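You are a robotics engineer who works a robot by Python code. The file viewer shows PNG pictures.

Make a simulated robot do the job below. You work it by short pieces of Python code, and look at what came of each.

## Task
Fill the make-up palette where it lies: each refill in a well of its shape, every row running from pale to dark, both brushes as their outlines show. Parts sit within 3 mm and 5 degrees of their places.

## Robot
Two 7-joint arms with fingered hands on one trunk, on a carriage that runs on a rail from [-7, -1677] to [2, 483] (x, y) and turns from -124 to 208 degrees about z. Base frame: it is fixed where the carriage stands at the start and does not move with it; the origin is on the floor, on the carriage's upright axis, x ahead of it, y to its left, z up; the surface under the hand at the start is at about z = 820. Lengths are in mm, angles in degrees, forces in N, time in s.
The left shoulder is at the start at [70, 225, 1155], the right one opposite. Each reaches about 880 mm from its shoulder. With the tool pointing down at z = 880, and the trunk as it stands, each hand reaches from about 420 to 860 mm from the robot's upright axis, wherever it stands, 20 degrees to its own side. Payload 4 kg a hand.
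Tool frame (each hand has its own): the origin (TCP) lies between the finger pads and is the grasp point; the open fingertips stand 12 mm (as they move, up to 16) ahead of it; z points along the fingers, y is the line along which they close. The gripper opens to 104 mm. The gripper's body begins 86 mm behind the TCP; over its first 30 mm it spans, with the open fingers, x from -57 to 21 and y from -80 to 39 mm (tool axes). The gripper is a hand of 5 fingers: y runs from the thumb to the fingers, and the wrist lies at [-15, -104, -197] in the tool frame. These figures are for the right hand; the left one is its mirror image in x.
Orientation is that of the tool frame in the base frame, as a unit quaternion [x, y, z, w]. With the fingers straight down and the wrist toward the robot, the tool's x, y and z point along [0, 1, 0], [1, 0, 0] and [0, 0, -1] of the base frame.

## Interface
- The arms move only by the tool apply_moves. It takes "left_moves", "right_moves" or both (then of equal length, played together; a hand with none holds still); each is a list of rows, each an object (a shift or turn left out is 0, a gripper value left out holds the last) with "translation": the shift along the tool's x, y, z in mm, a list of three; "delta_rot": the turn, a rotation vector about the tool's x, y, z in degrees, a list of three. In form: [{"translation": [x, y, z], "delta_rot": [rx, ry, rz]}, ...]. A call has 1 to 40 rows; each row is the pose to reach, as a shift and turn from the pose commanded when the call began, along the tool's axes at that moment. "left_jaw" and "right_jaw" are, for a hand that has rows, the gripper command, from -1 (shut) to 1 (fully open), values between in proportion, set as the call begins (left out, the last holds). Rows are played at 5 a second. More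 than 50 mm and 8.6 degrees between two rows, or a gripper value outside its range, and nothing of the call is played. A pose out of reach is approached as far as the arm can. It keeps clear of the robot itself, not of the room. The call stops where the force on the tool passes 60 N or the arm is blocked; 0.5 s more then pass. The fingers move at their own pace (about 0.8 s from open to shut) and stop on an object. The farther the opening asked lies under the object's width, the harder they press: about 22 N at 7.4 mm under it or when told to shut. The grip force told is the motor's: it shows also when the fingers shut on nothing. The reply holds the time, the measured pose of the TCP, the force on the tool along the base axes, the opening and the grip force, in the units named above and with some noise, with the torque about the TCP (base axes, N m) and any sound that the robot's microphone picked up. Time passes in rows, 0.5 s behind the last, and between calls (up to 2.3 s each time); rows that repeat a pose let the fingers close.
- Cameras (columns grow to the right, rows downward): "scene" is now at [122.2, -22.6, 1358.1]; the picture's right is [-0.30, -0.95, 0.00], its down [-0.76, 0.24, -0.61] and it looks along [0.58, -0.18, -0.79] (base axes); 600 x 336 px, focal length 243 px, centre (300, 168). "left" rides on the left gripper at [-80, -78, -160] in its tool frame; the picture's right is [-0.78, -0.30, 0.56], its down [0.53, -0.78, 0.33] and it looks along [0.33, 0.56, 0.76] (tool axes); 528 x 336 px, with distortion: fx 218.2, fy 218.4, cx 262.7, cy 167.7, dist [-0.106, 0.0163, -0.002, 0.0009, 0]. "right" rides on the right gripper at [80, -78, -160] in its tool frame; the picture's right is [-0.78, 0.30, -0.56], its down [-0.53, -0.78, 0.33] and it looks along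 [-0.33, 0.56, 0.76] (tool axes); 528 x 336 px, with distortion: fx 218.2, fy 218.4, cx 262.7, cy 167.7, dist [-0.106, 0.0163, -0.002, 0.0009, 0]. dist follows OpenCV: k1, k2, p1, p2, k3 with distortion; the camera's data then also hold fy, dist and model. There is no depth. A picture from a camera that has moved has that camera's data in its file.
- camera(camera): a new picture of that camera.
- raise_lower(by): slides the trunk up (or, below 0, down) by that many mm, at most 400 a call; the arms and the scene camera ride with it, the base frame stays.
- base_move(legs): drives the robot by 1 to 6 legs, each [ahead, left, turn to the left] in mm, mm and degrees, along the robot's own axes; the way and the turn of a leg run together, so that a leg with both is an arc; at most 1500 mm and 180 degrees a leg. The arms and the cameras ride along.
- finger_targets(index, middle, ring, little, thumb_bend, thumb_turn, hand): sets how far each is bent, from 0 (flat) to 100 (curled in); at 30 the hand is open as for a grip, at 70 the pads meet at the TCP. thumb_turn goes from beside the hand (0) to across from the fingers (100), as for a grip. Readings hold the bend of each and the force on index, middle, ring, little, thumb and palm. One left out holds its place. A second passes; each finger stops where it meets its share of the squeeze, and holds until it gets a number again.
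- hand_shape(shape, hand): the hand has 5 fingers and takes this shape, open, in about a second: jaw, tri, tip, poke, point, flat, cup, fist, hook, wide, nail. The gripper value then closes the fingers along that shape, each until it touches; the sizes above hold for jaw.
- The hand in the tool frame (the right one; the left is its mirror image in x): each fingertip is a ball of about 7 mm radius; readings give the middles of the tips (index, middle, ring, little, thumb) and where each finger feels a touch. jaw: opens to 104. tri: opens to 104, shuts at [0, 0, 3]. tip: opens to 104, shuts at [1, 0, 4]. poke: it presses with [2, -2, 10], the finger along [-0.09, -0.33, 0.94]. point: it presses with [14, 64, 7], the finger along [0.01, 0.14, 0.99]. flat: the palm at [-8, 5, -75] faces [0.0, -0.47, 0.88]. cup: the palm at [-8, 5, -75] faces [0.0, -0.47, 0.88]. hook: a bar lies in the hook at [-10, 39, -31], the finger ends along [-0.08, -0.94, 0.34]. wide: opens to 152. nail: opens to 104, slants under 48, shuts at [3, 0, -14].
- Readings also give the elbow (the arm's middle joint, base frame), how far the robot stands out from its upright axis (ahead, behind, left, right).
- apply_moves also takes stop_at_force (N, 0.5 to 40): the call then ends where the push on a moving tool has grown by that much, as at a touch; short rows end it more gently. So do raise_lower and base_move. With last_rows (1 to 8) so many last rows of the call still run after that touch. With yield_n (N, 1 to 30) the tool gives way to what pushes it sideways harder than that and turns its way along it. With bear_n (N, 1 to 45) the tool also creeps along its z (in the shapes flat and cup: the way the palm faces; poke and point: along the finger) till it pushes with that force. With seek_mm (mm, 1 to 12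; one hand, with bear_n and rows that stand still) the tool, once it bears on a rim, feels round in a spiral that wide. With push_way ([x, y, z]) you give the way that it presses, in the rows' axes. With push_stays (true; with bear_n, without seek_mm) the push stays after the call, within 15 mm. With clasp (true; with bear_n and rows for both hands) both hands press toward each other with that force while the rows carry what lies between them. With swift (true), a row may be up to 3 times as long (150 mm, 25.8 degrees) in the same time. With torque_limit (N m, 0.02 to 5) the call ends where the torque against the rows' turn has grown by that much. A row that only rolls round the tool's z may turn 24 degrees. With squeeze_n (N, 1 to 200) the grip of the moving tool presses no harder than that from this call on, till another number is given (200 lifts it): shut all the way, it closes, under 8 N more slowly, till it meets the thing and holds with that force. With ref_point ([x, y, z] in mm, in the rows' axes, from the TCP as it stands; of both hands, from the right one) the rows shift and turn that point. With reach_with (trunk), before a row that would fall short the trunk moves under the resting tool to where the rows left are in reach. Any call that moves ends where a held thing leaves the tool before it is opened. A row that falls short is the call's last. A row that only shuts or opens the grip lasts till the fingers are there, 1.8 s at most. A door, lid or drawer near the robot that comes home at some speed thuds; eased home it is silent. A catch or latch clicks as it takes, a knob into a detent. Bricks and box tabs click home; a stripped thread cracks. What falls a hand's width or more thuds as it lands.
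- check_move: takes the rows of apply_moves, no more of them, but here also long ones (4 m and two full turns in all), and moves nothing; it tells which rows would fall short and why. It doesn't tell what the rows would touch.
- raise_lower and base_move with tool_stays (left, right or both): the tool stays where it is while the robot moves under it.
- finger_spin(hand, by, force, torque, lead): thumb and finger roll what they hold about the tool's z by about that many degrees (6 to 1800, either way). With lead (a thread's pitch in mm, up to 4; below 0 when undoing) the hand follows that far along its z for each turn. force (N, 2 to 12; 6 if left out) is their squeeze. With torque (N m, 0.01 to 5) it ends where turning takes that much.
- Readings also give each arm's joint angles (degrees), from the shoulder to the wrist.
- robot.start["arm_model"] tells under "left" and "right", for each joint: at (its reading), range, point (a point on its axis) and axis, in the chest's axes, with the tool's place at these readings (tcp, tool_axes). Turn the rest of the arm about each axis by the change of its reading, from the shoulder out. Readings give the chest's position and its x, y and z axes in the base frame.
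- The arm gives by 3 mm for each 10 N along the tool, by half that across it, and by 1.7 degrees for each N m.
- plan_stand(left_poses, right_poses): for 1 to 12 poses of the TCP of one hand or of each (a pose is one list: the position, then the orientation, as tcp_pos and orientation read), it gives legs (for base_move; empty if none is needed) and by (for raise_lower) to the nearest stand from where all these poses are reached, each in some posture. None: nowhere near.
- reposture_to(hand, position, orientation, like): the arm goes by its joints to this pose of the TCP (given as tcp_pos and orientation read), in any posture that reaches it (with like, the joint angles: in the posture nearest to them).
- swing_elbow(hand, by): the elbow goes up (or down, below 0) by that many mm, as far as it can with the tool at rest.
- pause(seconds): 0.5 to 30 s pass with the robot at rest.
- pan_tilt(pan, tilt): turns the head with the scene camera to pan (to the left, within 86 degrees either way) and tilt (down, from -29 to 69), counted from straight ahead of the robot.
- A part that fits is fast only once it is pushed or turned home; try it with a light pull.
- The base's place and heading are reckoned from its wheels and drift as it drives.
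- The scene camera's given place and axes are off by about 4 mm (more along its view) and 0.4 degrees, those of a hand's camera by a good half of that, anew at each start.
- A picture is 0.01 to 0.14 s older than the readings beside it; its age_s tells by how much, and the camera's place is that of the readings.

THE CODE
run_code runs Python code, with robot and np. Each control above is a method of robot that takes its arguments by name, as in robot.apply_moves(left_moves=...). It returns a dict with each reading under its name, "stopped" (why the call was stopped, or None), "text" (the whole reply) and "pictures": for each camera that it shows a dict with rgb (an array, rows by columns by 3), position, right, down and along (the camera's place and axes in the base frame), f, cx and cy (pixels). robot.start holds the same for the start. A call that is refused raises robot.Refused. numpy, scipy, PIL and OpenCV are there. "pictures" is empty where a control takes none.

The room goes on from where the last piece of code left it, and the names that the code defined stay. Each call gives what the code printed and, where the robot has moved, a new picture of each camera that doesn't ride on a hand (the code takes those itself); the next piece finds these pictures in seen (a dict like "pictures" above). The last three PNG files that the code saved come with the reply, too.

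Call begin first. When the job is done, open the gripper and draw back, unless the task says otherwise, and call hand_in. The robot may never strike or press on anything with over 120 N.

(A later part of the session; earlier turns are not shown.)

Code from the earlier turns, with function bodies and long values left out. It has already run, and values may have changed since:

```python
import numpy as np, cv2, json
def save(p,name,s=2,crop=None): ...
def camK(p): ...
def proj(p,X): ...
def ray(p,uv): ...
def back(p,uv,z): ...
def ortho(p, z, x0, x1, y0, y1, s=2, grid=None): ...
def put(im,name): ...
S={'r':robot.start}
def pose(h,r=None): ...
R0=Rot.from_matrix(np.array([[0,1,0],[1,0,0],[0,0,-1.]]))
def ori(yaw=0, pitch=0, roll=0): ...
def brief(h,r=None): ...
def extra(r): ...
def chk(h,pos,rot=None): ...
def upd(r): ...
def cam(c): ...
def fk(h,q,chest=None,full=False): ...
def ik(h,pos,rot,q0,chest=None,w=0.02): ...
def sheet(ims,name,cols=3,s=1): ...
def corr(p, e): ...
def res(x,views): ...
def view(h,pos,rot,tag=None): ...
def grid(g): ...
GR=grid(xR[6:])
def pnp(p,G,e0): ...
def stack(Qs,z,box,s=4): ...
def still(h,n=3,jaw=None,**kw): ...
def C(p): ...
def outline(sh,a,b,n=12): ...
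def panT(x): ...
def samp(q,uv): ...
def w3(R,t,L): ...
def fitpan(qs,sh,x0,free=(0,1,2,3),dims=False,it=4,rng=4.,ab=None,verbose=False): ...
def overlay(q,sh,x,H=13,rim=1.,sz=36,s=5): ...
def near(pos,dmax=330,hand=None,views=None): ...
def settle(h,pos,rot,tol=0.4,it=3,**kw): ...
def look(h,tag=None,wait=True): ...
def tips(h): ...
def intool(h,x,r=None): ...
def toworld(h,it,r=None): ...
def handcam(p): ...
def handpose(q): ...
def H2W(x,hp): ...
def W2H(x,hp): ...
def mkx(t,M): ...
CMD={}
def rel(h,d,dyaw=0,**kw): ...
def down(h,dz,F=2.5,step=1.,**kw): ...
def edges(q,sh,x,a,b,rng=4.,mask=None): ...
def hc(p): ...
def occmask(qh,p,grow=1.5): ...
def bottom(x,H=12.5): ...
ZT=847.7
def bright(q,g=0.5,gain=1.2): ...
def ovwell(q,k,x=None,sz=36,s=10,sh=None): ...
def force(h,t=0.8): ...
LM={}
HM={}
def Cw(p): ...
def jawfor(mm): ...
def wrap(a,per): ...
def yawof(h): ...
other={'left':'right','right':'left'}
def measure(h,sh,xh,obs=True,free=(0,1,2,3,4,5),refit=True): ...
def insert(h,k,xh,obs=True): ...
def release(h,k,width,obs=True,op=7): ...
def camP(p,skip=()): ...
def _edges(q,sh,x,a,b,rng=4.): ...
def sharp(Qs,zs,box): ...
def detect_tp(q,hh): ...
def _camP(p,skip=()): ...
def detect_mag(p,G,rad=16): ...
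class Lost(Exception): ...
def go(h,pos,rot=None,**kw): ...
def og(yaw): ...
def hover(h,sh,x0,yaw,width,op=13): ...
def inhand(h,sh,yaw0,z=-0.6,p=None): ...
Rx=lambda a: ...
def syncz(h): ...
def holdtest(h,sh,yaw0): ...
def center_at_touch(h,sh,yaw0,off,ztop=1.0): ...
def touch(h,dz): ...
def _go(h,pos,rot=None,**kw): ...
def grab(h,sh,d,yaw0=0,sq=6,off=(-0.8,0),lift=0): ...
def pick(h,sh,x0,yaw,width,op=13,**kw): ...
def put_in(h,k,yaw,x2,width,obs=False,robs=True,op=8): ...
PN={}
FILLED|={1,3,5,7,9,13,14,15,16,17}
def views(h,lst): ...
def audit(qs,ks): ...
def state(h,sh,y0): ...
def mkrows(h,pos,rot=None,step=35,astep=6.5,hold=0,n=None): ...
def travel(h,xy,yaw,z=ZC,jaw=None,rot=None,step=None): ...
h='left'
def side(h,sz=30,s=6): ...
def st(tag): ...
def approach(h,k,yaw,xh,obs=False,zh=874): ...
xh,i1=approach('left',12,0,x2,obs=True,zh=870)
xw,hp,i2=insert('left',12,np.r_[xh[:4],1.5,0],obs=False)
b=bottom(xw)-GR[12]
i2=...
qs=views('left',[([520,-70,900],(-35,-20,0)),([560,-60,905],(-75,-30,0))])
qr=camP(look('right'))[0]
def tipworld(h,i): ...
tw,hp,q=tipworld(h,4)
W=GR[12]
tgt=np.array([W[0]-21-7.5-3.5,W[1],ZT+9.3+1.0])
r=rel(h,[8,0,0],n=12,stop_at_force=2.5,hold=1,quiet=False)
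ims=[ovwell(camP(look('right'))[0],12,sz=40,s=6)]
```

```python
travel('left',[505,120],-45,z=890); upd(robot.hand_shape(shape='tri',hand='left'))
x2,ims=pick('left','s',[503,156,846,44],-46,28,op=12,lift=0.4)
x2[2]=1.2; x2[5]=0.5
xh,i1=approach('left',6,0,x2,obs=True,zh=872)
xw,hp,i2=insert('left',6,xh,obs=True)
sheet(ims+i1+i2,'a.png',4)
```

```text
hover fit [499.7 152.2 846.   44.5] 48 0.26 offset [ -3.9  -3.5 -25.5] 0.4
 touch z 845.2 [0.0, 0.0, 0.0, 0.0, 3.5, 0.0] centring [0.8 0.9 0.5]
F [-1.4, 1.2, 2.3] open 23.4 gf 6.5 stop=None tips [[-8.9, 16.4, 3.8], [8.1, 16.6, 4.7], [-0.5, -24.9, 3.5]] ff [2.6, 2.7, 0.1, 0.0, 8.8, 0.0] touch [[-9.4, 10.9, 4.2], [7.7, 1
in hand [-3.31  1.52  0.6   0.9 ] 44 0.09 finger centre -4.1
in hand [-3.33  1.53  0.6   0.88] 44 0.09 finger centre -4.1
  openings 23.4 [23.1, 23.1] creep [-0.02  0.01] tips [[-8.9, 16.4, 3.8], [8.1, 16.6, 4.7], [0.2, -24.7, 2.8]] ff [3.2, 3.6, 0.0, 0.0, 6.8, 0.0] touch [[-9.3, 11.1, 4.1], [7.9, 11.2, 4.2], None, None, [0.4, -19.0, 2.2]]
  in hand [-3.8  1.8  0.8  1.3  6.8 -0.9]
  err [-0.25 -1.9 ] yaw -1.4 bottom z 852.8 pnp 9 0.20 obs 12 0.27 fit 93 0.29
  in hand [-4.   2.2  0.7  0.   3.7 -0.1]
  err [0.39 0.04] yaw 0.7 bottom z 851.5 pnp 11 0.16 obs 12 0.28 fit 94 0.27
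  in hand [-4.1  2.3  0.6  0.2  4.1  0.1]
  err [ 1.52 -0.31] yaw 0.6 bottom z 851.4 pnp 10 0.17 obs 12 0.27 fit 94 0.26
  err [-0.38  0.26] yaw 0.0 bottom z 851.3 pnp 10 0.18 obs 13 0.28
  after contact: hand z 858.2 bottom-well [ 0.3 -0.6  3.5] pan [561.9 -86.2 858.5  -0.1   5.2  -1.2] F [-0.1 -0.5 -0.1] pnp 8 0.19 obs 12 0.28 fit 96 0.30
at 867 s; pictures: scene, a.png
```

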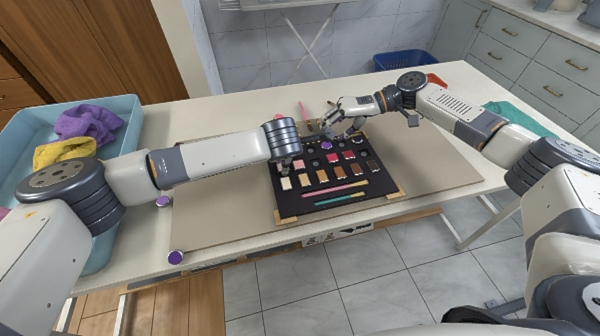

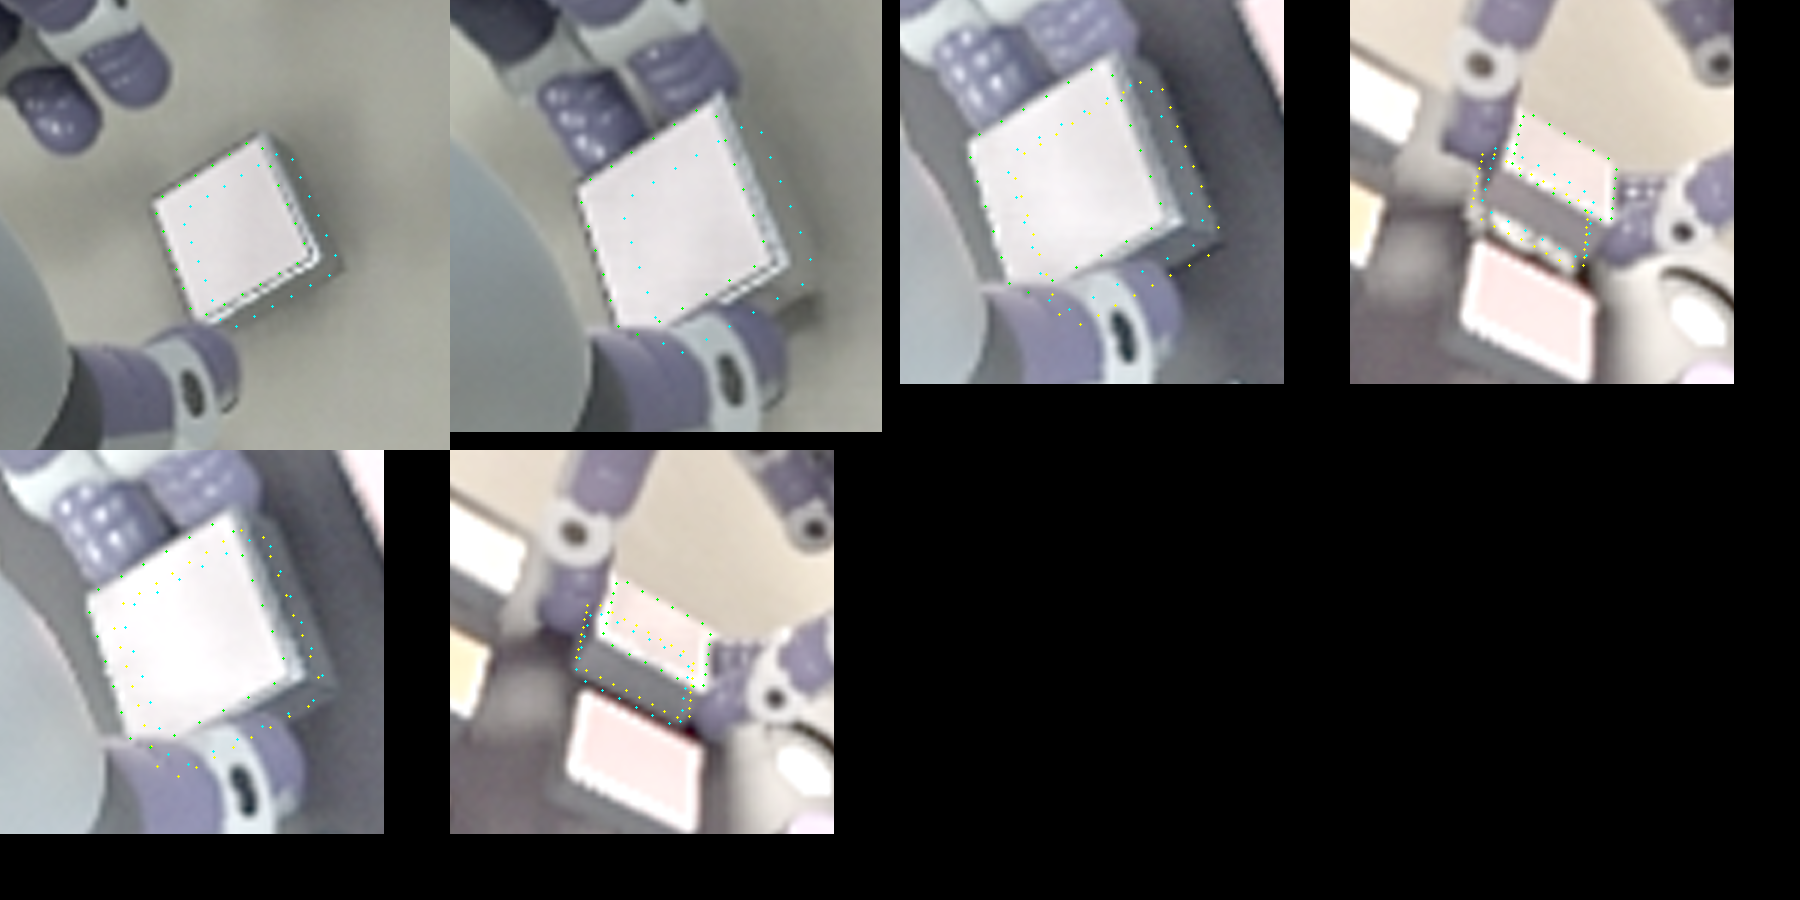

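```python
def measure(h,sh,xh,obs=True,free=(0,1,2,3),refit=True):
    p=look(h); q,n,rm=camP(p); q['occ']=hc(p)['occ']; hp=handpose(q); xw=H2W(xh,hp); qs=[q]; info='pnp %d %.2f'%(n,rm)
    if obs:
        q2,n2,rm2=camP(look(other[h],wait=False)); qs.append(q2); info+=' obs %d %.2f'%(n2,rm2)
    if refit:
        g=fitpan(qs,sh,xw,free=free if obs else (0,1,3),it=5,rng=3)
        if g is not None and obs and g['n']<2: g=fitpan(qs[:1],sh,xw,free=(0,1,3),it=5,rng=3); info+=' ONEVIEW'
        if g is not None: xw=g['x'][:6]; info+=' fit %d %.2f'%(g['npts'],g['rms'])
    return xw,hp,qs,info
xh[4:]=[0,0.5]
rel(h,[0,0,1.5]); rel(h,[-0.2,1.5,0],hold=1)
xw,hp,i2=insert('left',6,xh,obs=True)
sheet(i2,'a.png',2,2)
```

```text
after contact: hand z 858.0 bottom-well [-1.7 -2.1  5.3] pan [560.2 -86.6 860.4  -0.1  -0.    0.2] F [-0.6 -0.4  0.3] pnp 9 0.19 obs 12 0.28 fit 91 0.36
at 871 s; pictures: scene, a.png
```

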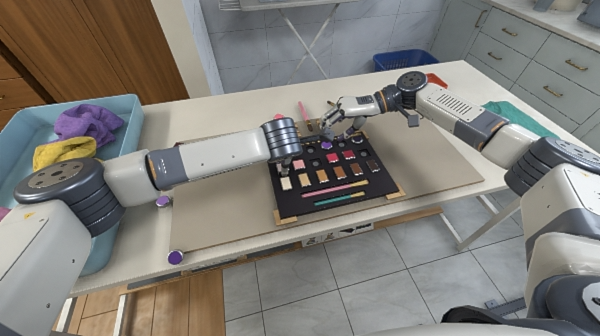

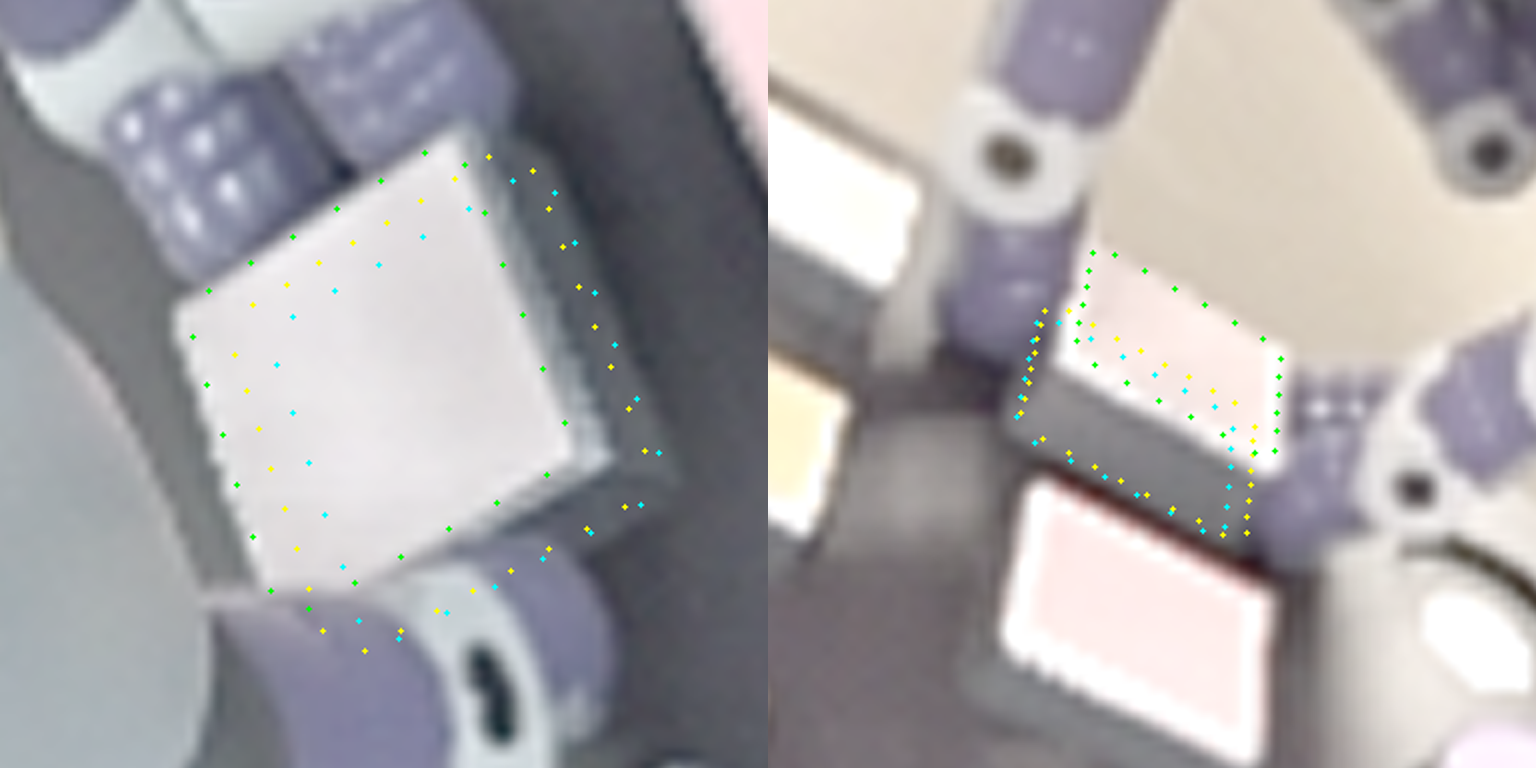

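```python
def realign(h,k,xh,obs=True,tol=0.5):
    sh='osr'[k//6]; W=GR[k]
    for i in range(7):
        xw,hp,qs,info=measure(h,sh,xh,obs); xh=(W2H(xw,hp)+xh)/2; xh[4:]=[0,0.5]; xw=H2W(xh,hp)
        b=bottom(xw); e=W-b; ey=0 if sh=='o' else wrap(-0.27-xw[3],90 if sh=='s' else 180)
        print('  err',e[:2].round(2),'yaw %.1f'%ey,'bottom z %.1f'%b[2],'xh',xh[:4].round(1),info)
        if (np.abs(e[:2]).max()<tol and abs(ey)<0.7) or i==6: break
        gn=1 if np.linalg.norm(e[:2])>1.5 else 0.6
        rel(h,[gn*e[0],gn*e[1],0],ey if abs(ey)>0.4 else 0,hold=2)
    return xh
xh=W2H(xw,hp)
rel(h,[0,0,3],hold=1)
xh=realign(h,6,xh)
xw,hp,i2=insert('left',6,xh,obs=True)
sheet(i2,'a.png',2,2)
```

```text
err [1.51 1.2 ] yaw -0.2 bottom z 851.0 xh [-5.1  0.4  2.6  0.4] pnp 9 0.18 obs 13 0.26 fit 91 0.47
  err [0.1  0.53] yaw -0.2 bottom z 850.8 xh [-5.2  0.3  2.8  0.4] pnp 8 0.18 obs 12 0.27 fit 91 0.27
  err [0.21 0.53] yaw -0.1 bottom z 850.9 xh [-5.1  0.3  2.7  0.3] pnp 8 0.19 obs 12 0.28 fit 93 0.28
  err [-0.12 -0.42] yaw -0.1 bottom z 850.7 xh [-5.2  0.3  2.8  0.3] pnp 7 0.19 obs 12 0.28 fit 91 0.41
  after contact: hand z 857.9 bottom-well [1.1 0.  5.3] pan [563.  -84.4 860.4  -0.8  -0.    0.1] F [-1.2  0.3  0.1] pnp 8 0.21 obs 12 0.28 fit 93 0.35
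at 879 s; pictures: scene, a.png
```

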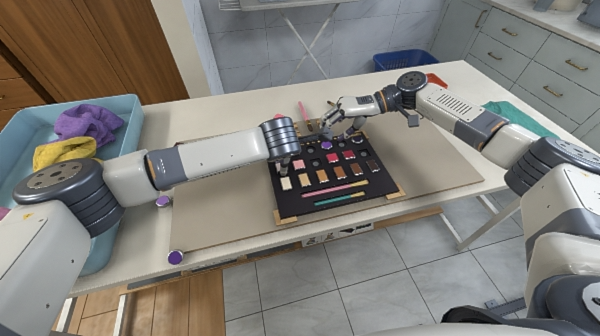

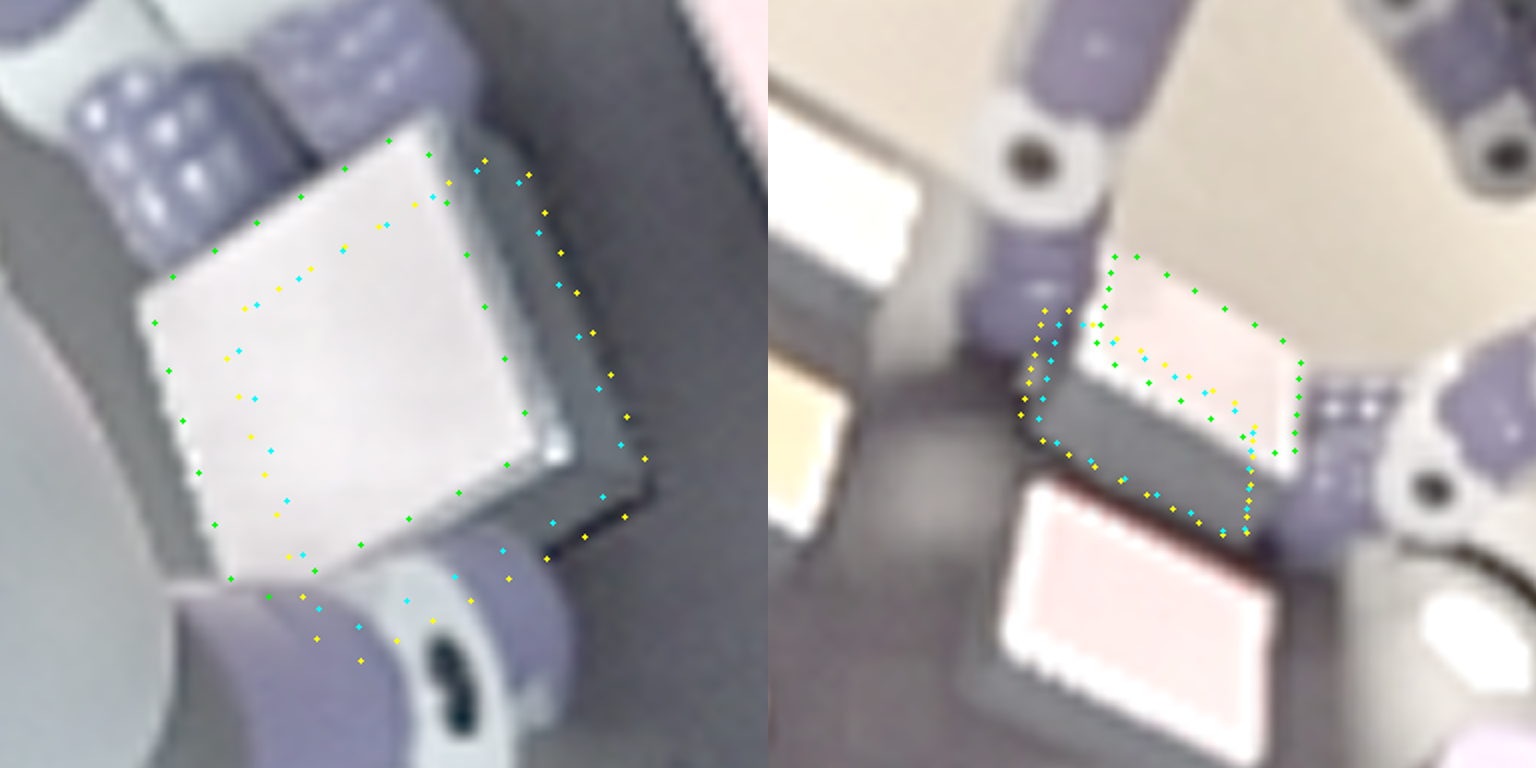

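```python
rel(h,[-0.4,0,0],hold=1)
ims=release('left',6,28,obs=True,op=7); FILLED.add(6)
qs=views('left',[([560,-70,900],(-30,-20,0)),([600,-60,905],(-75,-30,0))])
qr=camP(look('right'))[0]
A=audit(qs+[qr],[6,7,12,13,1])
sheet(ims+[ovwell(q,6,sz=32,s=6) for q in qs],'a.png',4)
```

```text
seated? [ 0.3  1.  10.9  1.3  5.6  0.5] 2 90 0.32
  level fit [-0.2  0.1 12.6  0.9] 0.5
view 17 0.16 [0.7 2.5 0.4]
view 15 0.22 [-1.   0.8  0.4]
6 [ 0.4  0.1 13.  -0.7 -0.9  1.  13.7 13.7] 3 0.28
7 [-0.5  0.5 12.8  1.1  0.9 -2.9 13.9 13.9] 3 0.32
12 [ 0.1  0.1 13.  -0.2 -1.2 -0.1 19.4 10.5] 3 0.17
13 [ 0.2 -0.9 12.5  1.4  3.3  0.1 19.5 11.5] 3 0.19
1 [-0.2 -0.3 12.1 -0.3  0.2 -3.  15.1 15.1] 3 0.3
at 889 s; pictures: scene, a.png
```

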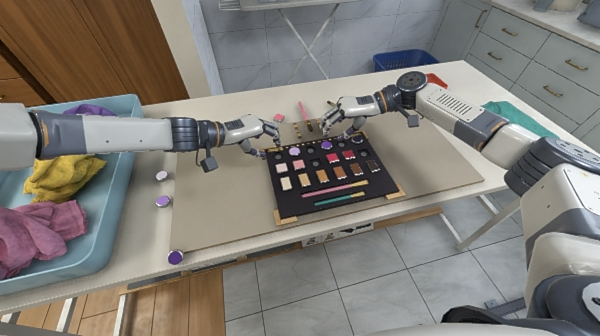

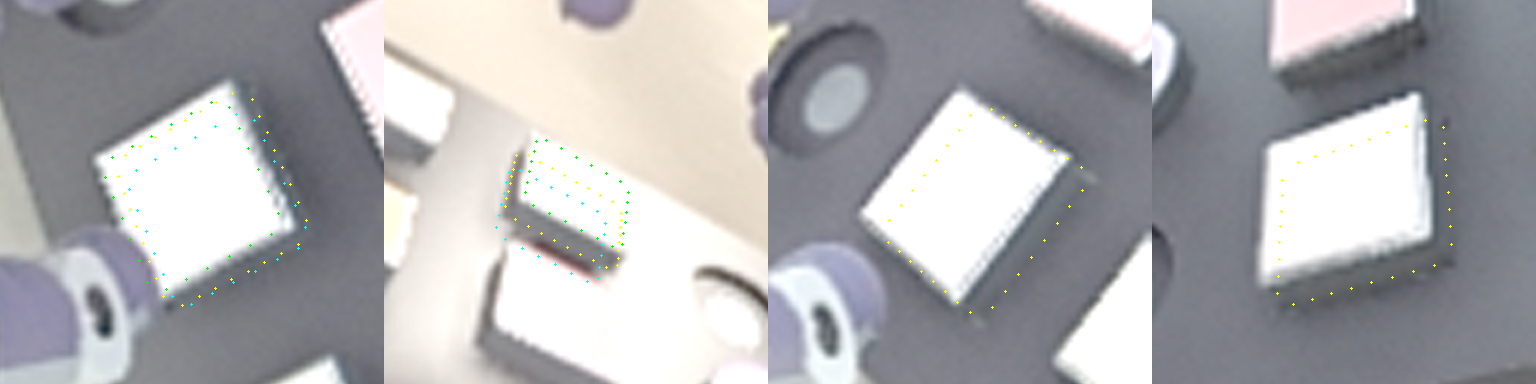

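```python
for k in(6,12): LM[k]=np.r_[A[k]['x'][:2],855.1,A[k]['x'][3],0,0]
go('left',[580,40,960],ori(-30),hold=1)
SV=[]
for pos,o in [([620,150,960],(35,0,0)),([700,170,950],(10,0,0)),([600,230,985],(-10,0,0)),([480,200,960],(0,0,0)),([420,170,930],(-40,0,0)),([440,120,930],(-75,0,0))]:
    go('left',pos,ori(*o),hold=2); p=look('left'); SV.append(Cw(p))
sc=cam('scene')
sheet(SV,'a.png',3,1)
save(sc,'b.png',4,(0,70,260,300))
```

```text
at 905 s; pictures: scene, a.png, b.png
```

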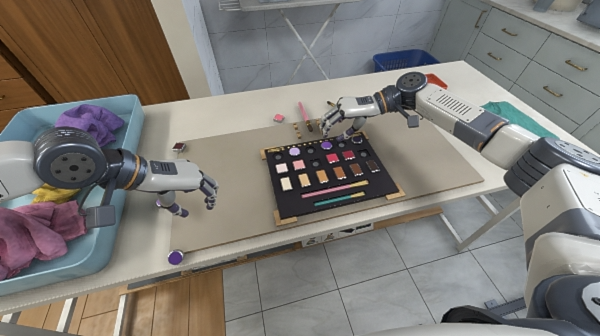

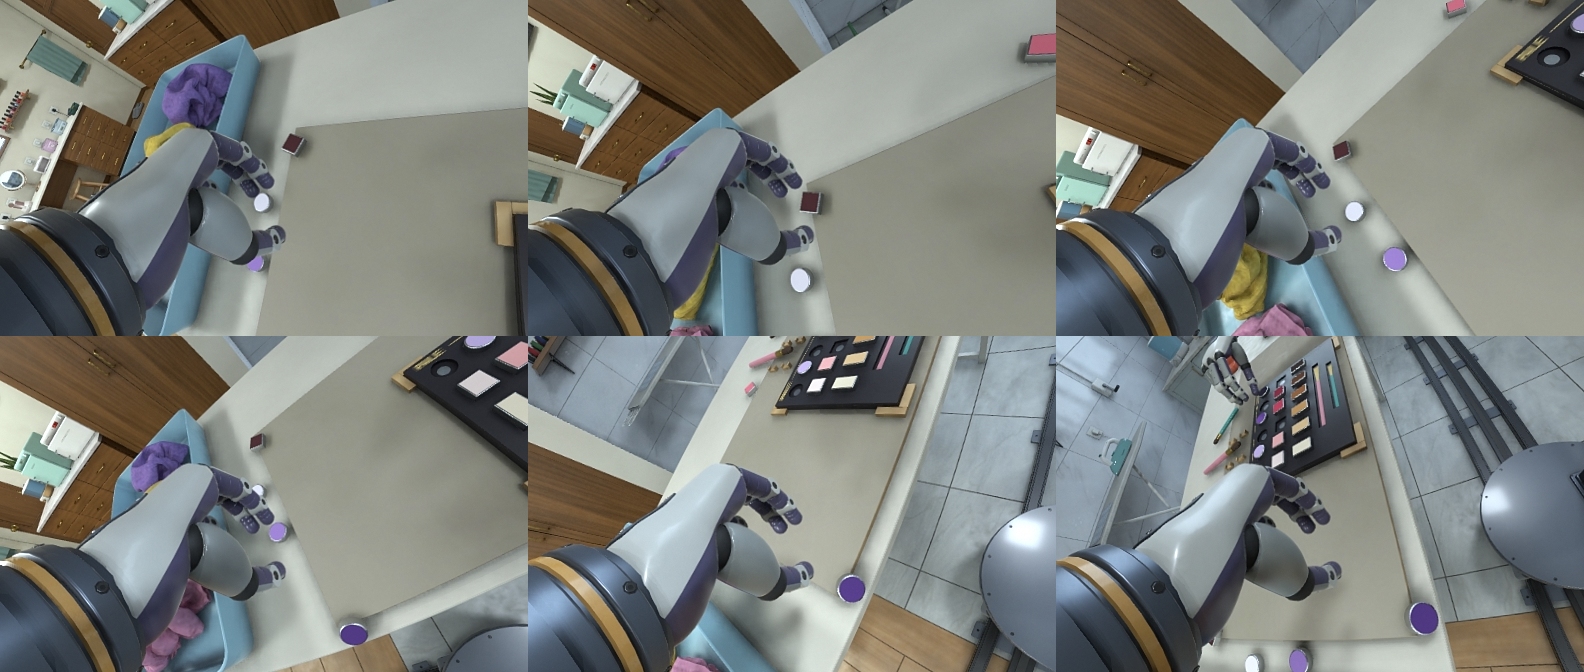

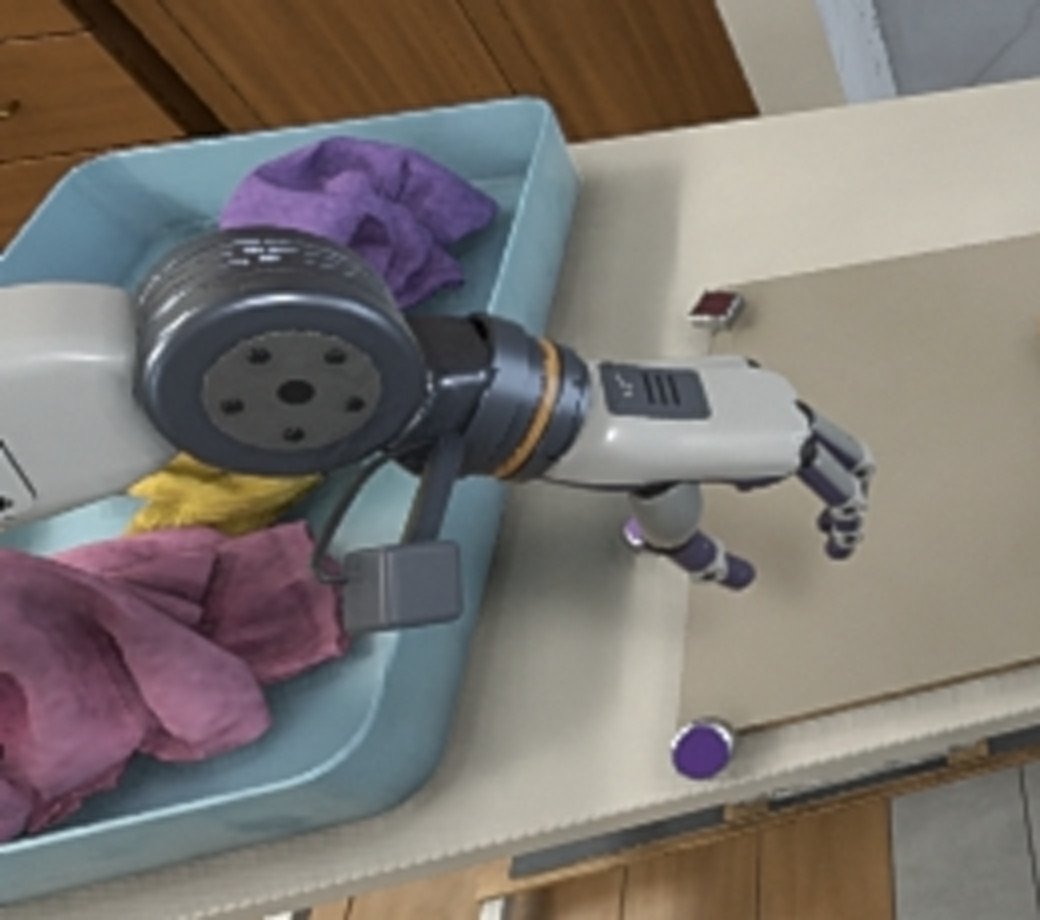

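```python
def tri_(obs):
    A_=np.zeros((3,3));b=np.zeros(3)
    for q,uv in obs:
        c,v=ray(q,uv); M=np.eye(3)-np.outer(v[0],v[0]); A_+=M;b+=M@c
    return np.linalg.solve(A_,b)
print('tub far corner top',tri_([(sc,(545/4,70+100/4)),(SV[0],(244,37)),(SV[3],(185,410-336))]))
print('tub base',back(sc,[(555/4,70+300/4),(470/4,70+620/4)],820), back(SV[0],[(243,140),(200,300)],820))
for z in(880,900,920): print('rim',z,back(sc,[(500/4,70+270/4),(385/4,70+660/4)],z).round(0).tolist(),back(SV[0],[(215,125),(167,320)],z).round(0).tolist())
for q in SV: q['occ']=HM['left']
ims=[]
for k,sh,x0,fr in [('s6','s',[738,205,846,-22],(0,1,2,3,4,5)),('o1','o',[641.6,249.7,833,0],(0,1,2)),('o3','o',[553,240,833,0],(0,1,2)),('o5','o',[385,195,840,0,0,-30],(0,1,2,4,5))]:
    f=fitpan(SV,sh,x0,free=fr,it=8,rng=7); PN[k]=f['x'][:6]; print(k,f['x'][:6].round(1),f['n'],round(f['rms'],2))
    ims+=[overlay(q,sh,f['x'],H=12.5,rim=.9,sz=30,s=6) for q in (f['qs']*3)[:3]]
sheet(ims,'a.png',3)
sheet([ortho(SV[i],832,340,460,140,260,4,20) for i in(3,4,5)]+[ortho(SV[i],832,500,800,150,350,1.6,20) for i in(1,2,3)],'b.png',3)
```

```text
tub far corner top [975.42392359 334.20818535 892.20868631]
tub base [[801.74067354 336.38821744 820.        ]
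 [512.48729939 344.16739557 820.        ]] [[766.51559846 334.08954588 820.        ]
 [452.52794572 345.59224958 820.        ]]
rim 880 [[773.0, 342.0, 880.0], [457.0, 344.0, 880.0]] [[772.0, 358.0, 880.0], [426.0, 347.0, 880.0]]
rim 900 [[746.0, 327.0, 900.0], [443.0, 329.0, 900.0]] [[758.0, 332.0, 900.0], [441.0, 321.0, 900.0]]
rim 920 [[720.0, 312.0, 920.0], [430.0, 314.0, 920.0]] [[744.0, 305.0, 920.0], [456.0, 295.0, 920.0]]
s6 [739.9 202.5 845.8 -23.1   0.5   1.4] 4 0.23
o1 [642.1 247.2 834.    0.    0.    0. ] 2 0.44
o3 [551.9 238.5 825.    0.    0.    0. ] 1 0.29
o5 [383.4 194.2 841.8   0.   -1.2 -35.3] 3 0.29
at 905 s; pictures: a.png, b.png
```

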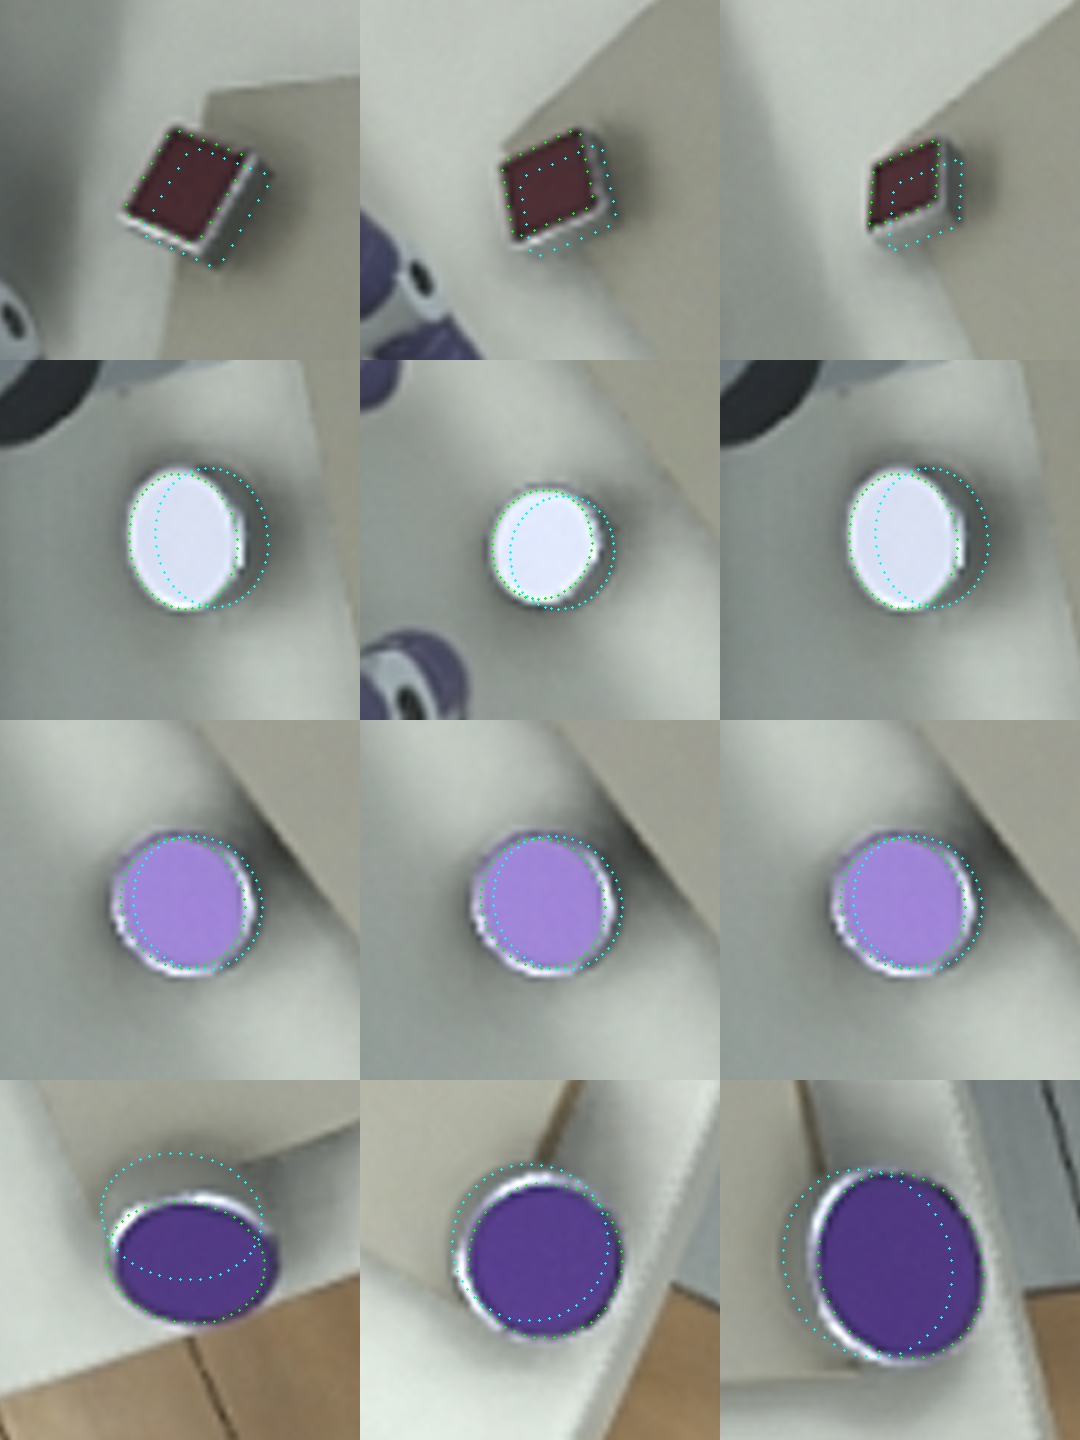

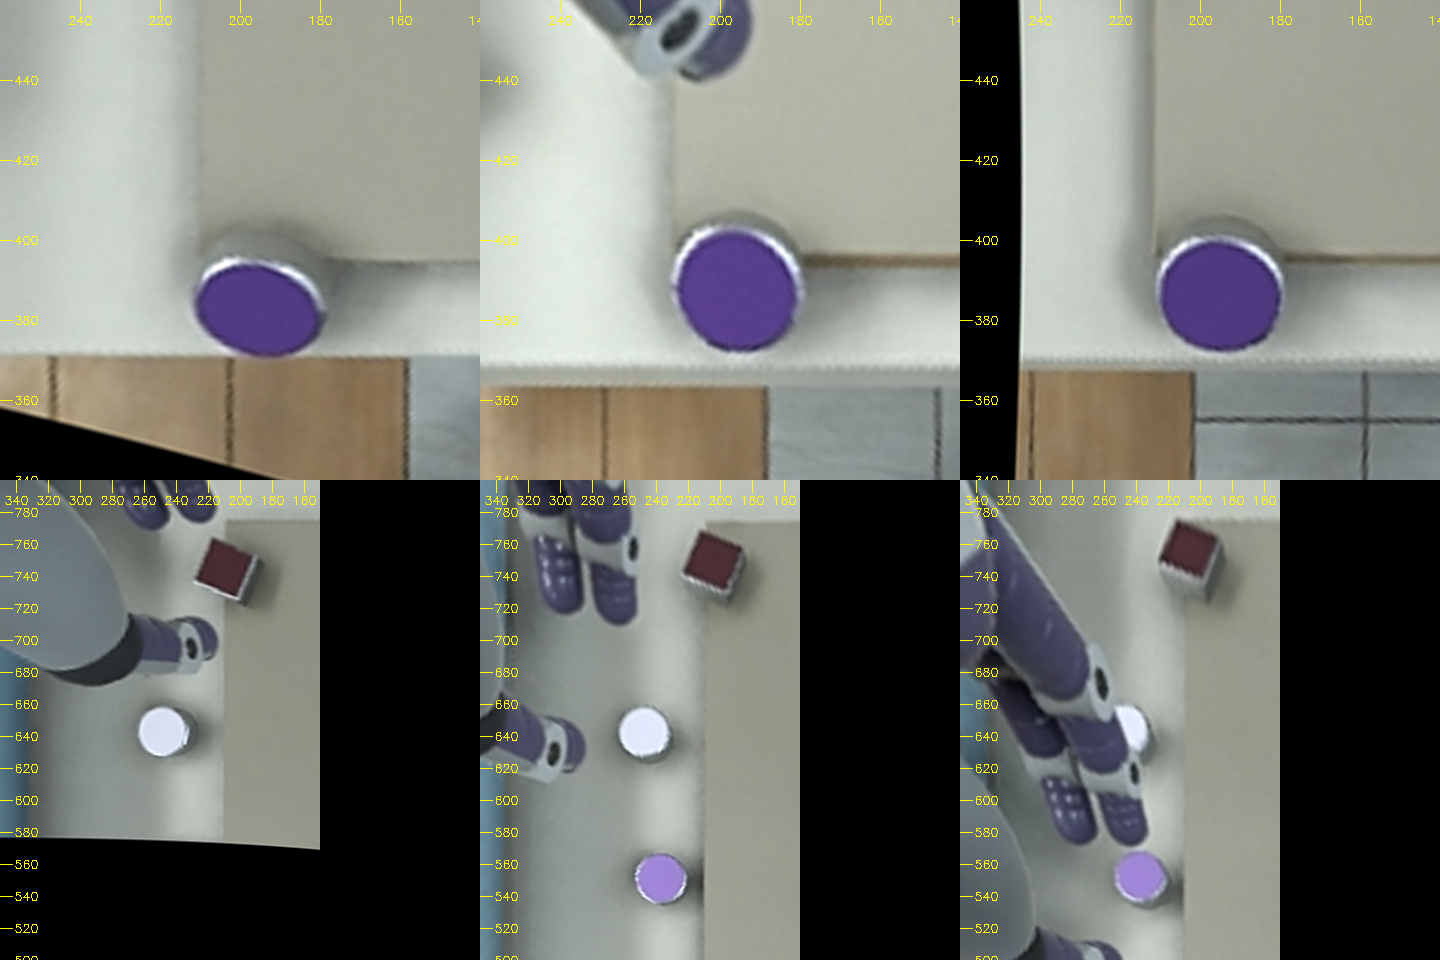

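```python
ZH={'right':1.0,'left':2.6}
_cat=center_at_touch
def center_at_touch(h,sh,yaw0,off): return _cat(h,sh,yaw0,off,ZH[h])
def holdtest(h,sh,yaw0):
    o0=S['r'][h+'_opening']; rel(h,[0,0,6],step=4,hold=1); xs=[];os=[]
    for i in range(2):
        x2,im=inhand(h,sh,yaw0,z=ZH[h]); xs.append(x2); os.append(S['r'][h+'_opening'])
        if i==0: rel(h,[0,0,4],n=1); rel(h,[0,0,-3],n=1)
    print('  openings',o0,os,'creep',(xs[1]-xs[0])[:2].round(2),tips(h)[:100]); xs[1][5]=0.5
    return xs[1],im
def put_in(h,k,yaw,x2,width,obs=True,op=8,zh=874):
    xh,i1=approach(h,k,yaw,x2,obs=obs,zh=zh)
    for t in range(4):
        xw,hp,i2=insert(h,k,xh,obs=obs); b=bottom(xw)-GR[k]
        if np.abs(b[:2]).max()<0.75: break
        rel(h,[0,0,2]); xh=realign(h,k,xh,obs)
    else: print('NOT RELEASED'); return i1+i2
    ims=i2+release(h,k,width,obs=obs,op=op); FILLED.add(k)
    return ims
h='left'
go(h,[520,170,930],og(-20),hold=1); go('right',[640,-245,915],ori(80,-30),hold=1)
go(h,[642,240,925],og(0),hold=1)
def hover(h,sh,x0,yaw,width,op=13):
    travel(h,x0[:2],yaw,jaw=jawfor(width+op),z=max(min(CMD[h][0][2],925),x0[2]+50))
    go(h,[x0[0],x0[1],x0[2]+27],og(yaw),step=15,hold=2)
    p=look(h); q=Cw(p); q['occ']=hc(p)['occ']; hp=handpose(q)
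    f=fitpan([q],sh,x0,free=(0,1,3),it=6,rng=6)
    d=f['x'][:3]-hp[0]; dy=wrap(f['x'][3]-hp[1].as_euler('zyx',degrees=True)[0],90) if sh!='o' else 0
    print('hover fit',f['x'][:4].round(1),f['npts'],round(f['rms'],2),'offset',d.round(1),round(dy,1))
    return f,np.r_[d,dy],overlay(bright(q,.7,1.05),sh,f['x'],H=12.5,rim=.7,sz=45,s=5)
x2,ims=pick(h,'o',[642,247.2,833,0],0,30,op=12,lift=0.4)
rel(h,[0,0,8],step=6); rel(h,[0,-70,0],step=12)
ims+=put_in(h,0,0,x2,28,op=9,zh=868)
sheet(ims,'a.png',4)
```

```text
right t=908 pos [ 644.6 -244.5  913.9] yaw 80.0 zax [ 0.088  0.498 -0.863] F [0.5, -0.3, 0.0] open 34.6 gf 0.1 stop=None err 4.8 []
hover fit [645.1 247.8 833.    0. ] 48 0.41 offset [  0.9   1.1 -27.2] 0
 touch z 832.6 [0.0, 0.0, 0.0, 0.1, 2.3, 0.0] centring [ 0.  -0.6  0. ]
 [-1.2, -0.4, 3.1] open 23.0 gf 6.6 stop=None tips [[-9.0, 17.0, 4.1], [9.1, 16.7, 4.2], [0.2, -23.0, 2.8]] ff [3.0, 3.5, 0.0, 0.0, 8.4, 0.1] touch [[-7.3, 12.7, 4.9], [6.6, 11
in hand [-2.15 -1.97  2.6   0.  ] 44 0.27 finger centre -3.1
in hand [-2.15 -1.97  2.6   0.  ] 43 0.25 finger centre -3.1
  openings 23.0 [23.0, 23.0] creep [-0. -0.] tips [[-9.0, 17.0, 4.1], [9.1, 16.7, 4.2], [0.2, -23.0, 2.8]] ff [3.0, 3.8, 0.0, 0.0, 6.2, 0.0] touc
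  in hand [-2.1 -1.9  2.   0.  -0.   0.5]
  err [ 0.08 -0.48] yaw 0.0 bottom z 856.0 pnp 5 0.10 obs 10 0.26 fit 90 0.36
  in hand [-1.9 -1.9  1.7  0.  -0.   0.5]
  err [ 0.08 -0.51] yaw 0.0 bottom z 851.9 pnp 6 0.12 obs 11 0.26 fit 90 0.37
  after contact: hand z 858.3 bottom-well [ 0.3 -0.1  4.8] pan [616.3 -84.8 860.1  -0.1  -0.4   0.2] F [-1.3 -0.2  0.1] pnp 6 0.12 obs 11 0.27 fit 86 0.48
  seated? [-0.6  1.  11.6 -0.3  2.9 -4.1] 2 96 0.35
  level fit [-0.7  0.9 12.4 -0.3] 0.42
at 944 s; pictures: scene, a.png
```

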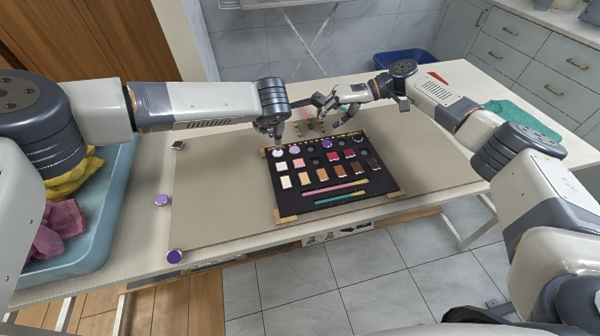

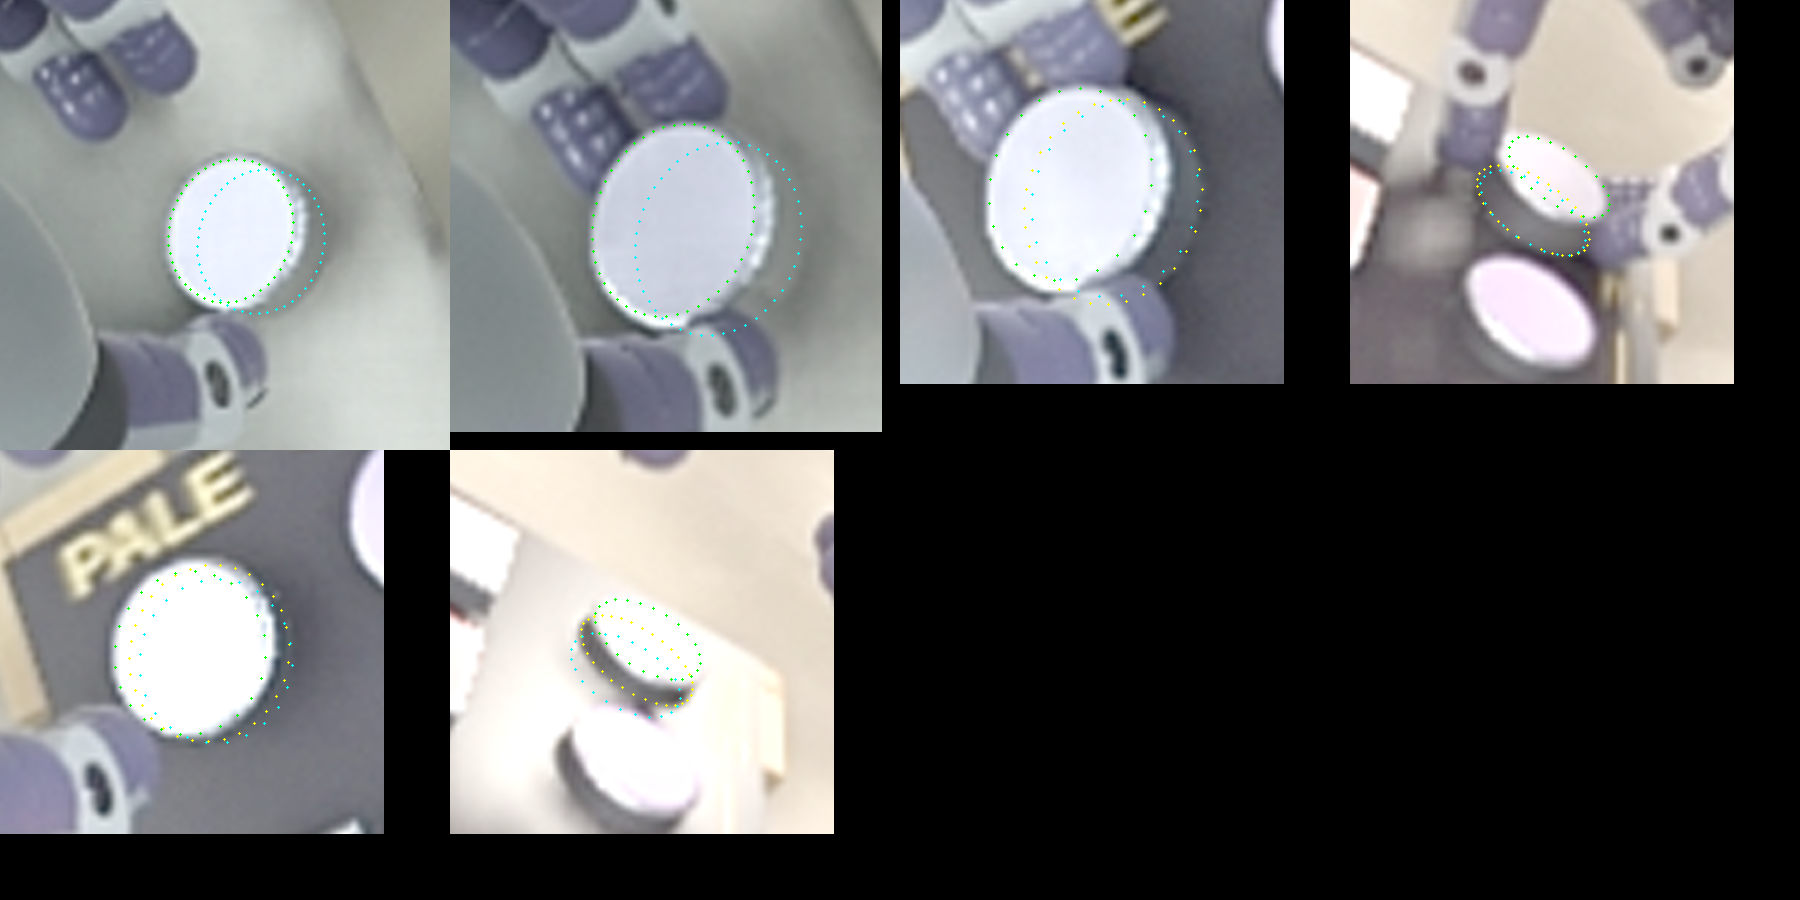

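```python
go('right',[640,-345,915],ori(80,-30),hold=1)
for yw in(0,-20): print(chk('left',[617,-184,858],og(yw))['text'].split('\n')[0][:200])
go(h,[552,200,925],og(0),hold=1)
x2,ims=pick(h,'o',[551.5,237.5,833,0],0,30,op=12,lift=0.4)
rel(h,[0,0,12],step=6); rel(h,[10,-70,0],step=12)
ims+=put_in(h,2,-15,x2,28,op=9,zh=874)
sheet(ims,'a.png',4)
```

```text
every row is in reach
every row is in reach
left t=947 pos [550.9 197.  922. ] yaw 0.0 zax [ 0.01  -0.001 -1.   ] F [0.3, -0.6, 0.0] open 36.6 gf 0.0 stop=None err 4.4 []
hover fit [550.2 237.6 833.    0. ] 48 0.68 offset [ -0.3  -1.1 -24. ] 0
 touch z 832.6 [0.1, 0.1, 0.0, 0.0, 2.2, 0.0] centring [0.6 0.2 0. ]
F [0.9, -0.1, 2.3] open 23.4 gf 6.4 stop=None tips [[-9.7, 15.8, 4.2], [9.3, 17.5, 4.4], [1.0, -23.7, 2.8]] ff [2.9, 3.3, 0.0, 0.0, 8.5, 0.0] touch [[-6.0, 12.1, 5.1], [7.1, 13
in hand [-3.03  0.66  2.6   0.  ] 46 0.39 finger centre -3.3
in hand [-2.58  0.77  2.6   0.  ] 45 0.56 finger centre -2.9
  openings 23.4 [21.9, 21.2] creep [0.46 0.11] tips [[-8.6, 16.5, 4.4], [8.9, 18.7, 3.3], [-0.6, -23.4, 3.8]] ff [2.4, 2.4, 0.0, 0.0, 4.6, 0.0] tou
  in hand [-3.2  1.2  2.7  0.   0.   0.5]
  err [ 0.82 -0.08] yaw 0.0 bottom z 855.6 pnp 9 0.16 obs 17 0.21 fit 93 0.34
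  in hand [-3.3  1.1  2.8  0.   0.   0.5]
  err [-0.17  0.36] yaw 0.0 bottom z 853.5 pnp 9 0.18 obs 16 0.20 fit 94 0.31
  after contact: hand z 857.8 bottom-well [0.6 1.1 6.1] pan [ 616.  -183.6  861.2  -14.8   -0.1   -0.1] F [0.  0.1 0.7] pnp 10 0.18 obs 16 0.21 fit 94 0.26
  err [-0.71 -1.02] yaw 0.0 bottom z 850.2 xh [-3.1  1.3  2.8 -0. ] pnp 7 0.18 obs 16 0.17 fit 93 0.36
  err [-0.55 -0.1 ] yaw 0.0 bottom z 850.0 xh [-3.   1.4  2.8 -0. ] pnp 7 0.21 obs 16 0.21 fit 93 0.34
  err [-0.11  0.1 ] yaw 0.0 bottom z 850.0 xh [-2.9  1.1  2.7 -0. ] pnp 7 0.21 obs 16 0.20 fit 88 0.28
  after contact: hand z 857.6 bottom-well [-0.3  0.1  5.5] pan [ 615.1 -184.6  860.6  -14.8   -0.    -0.1] F [-0.1 -0.3  0.7] pnp 7 0.19 obs 17 0.18 fit 92 0.31
  seated? [ 0.5  0.5 12.  -0.3  2.6 -1.6] 2 85 0.34
  level fit [ 0.3  0.4 12.6 -0.3] 0.33
at 991 s; pictures: scene, a.png
```

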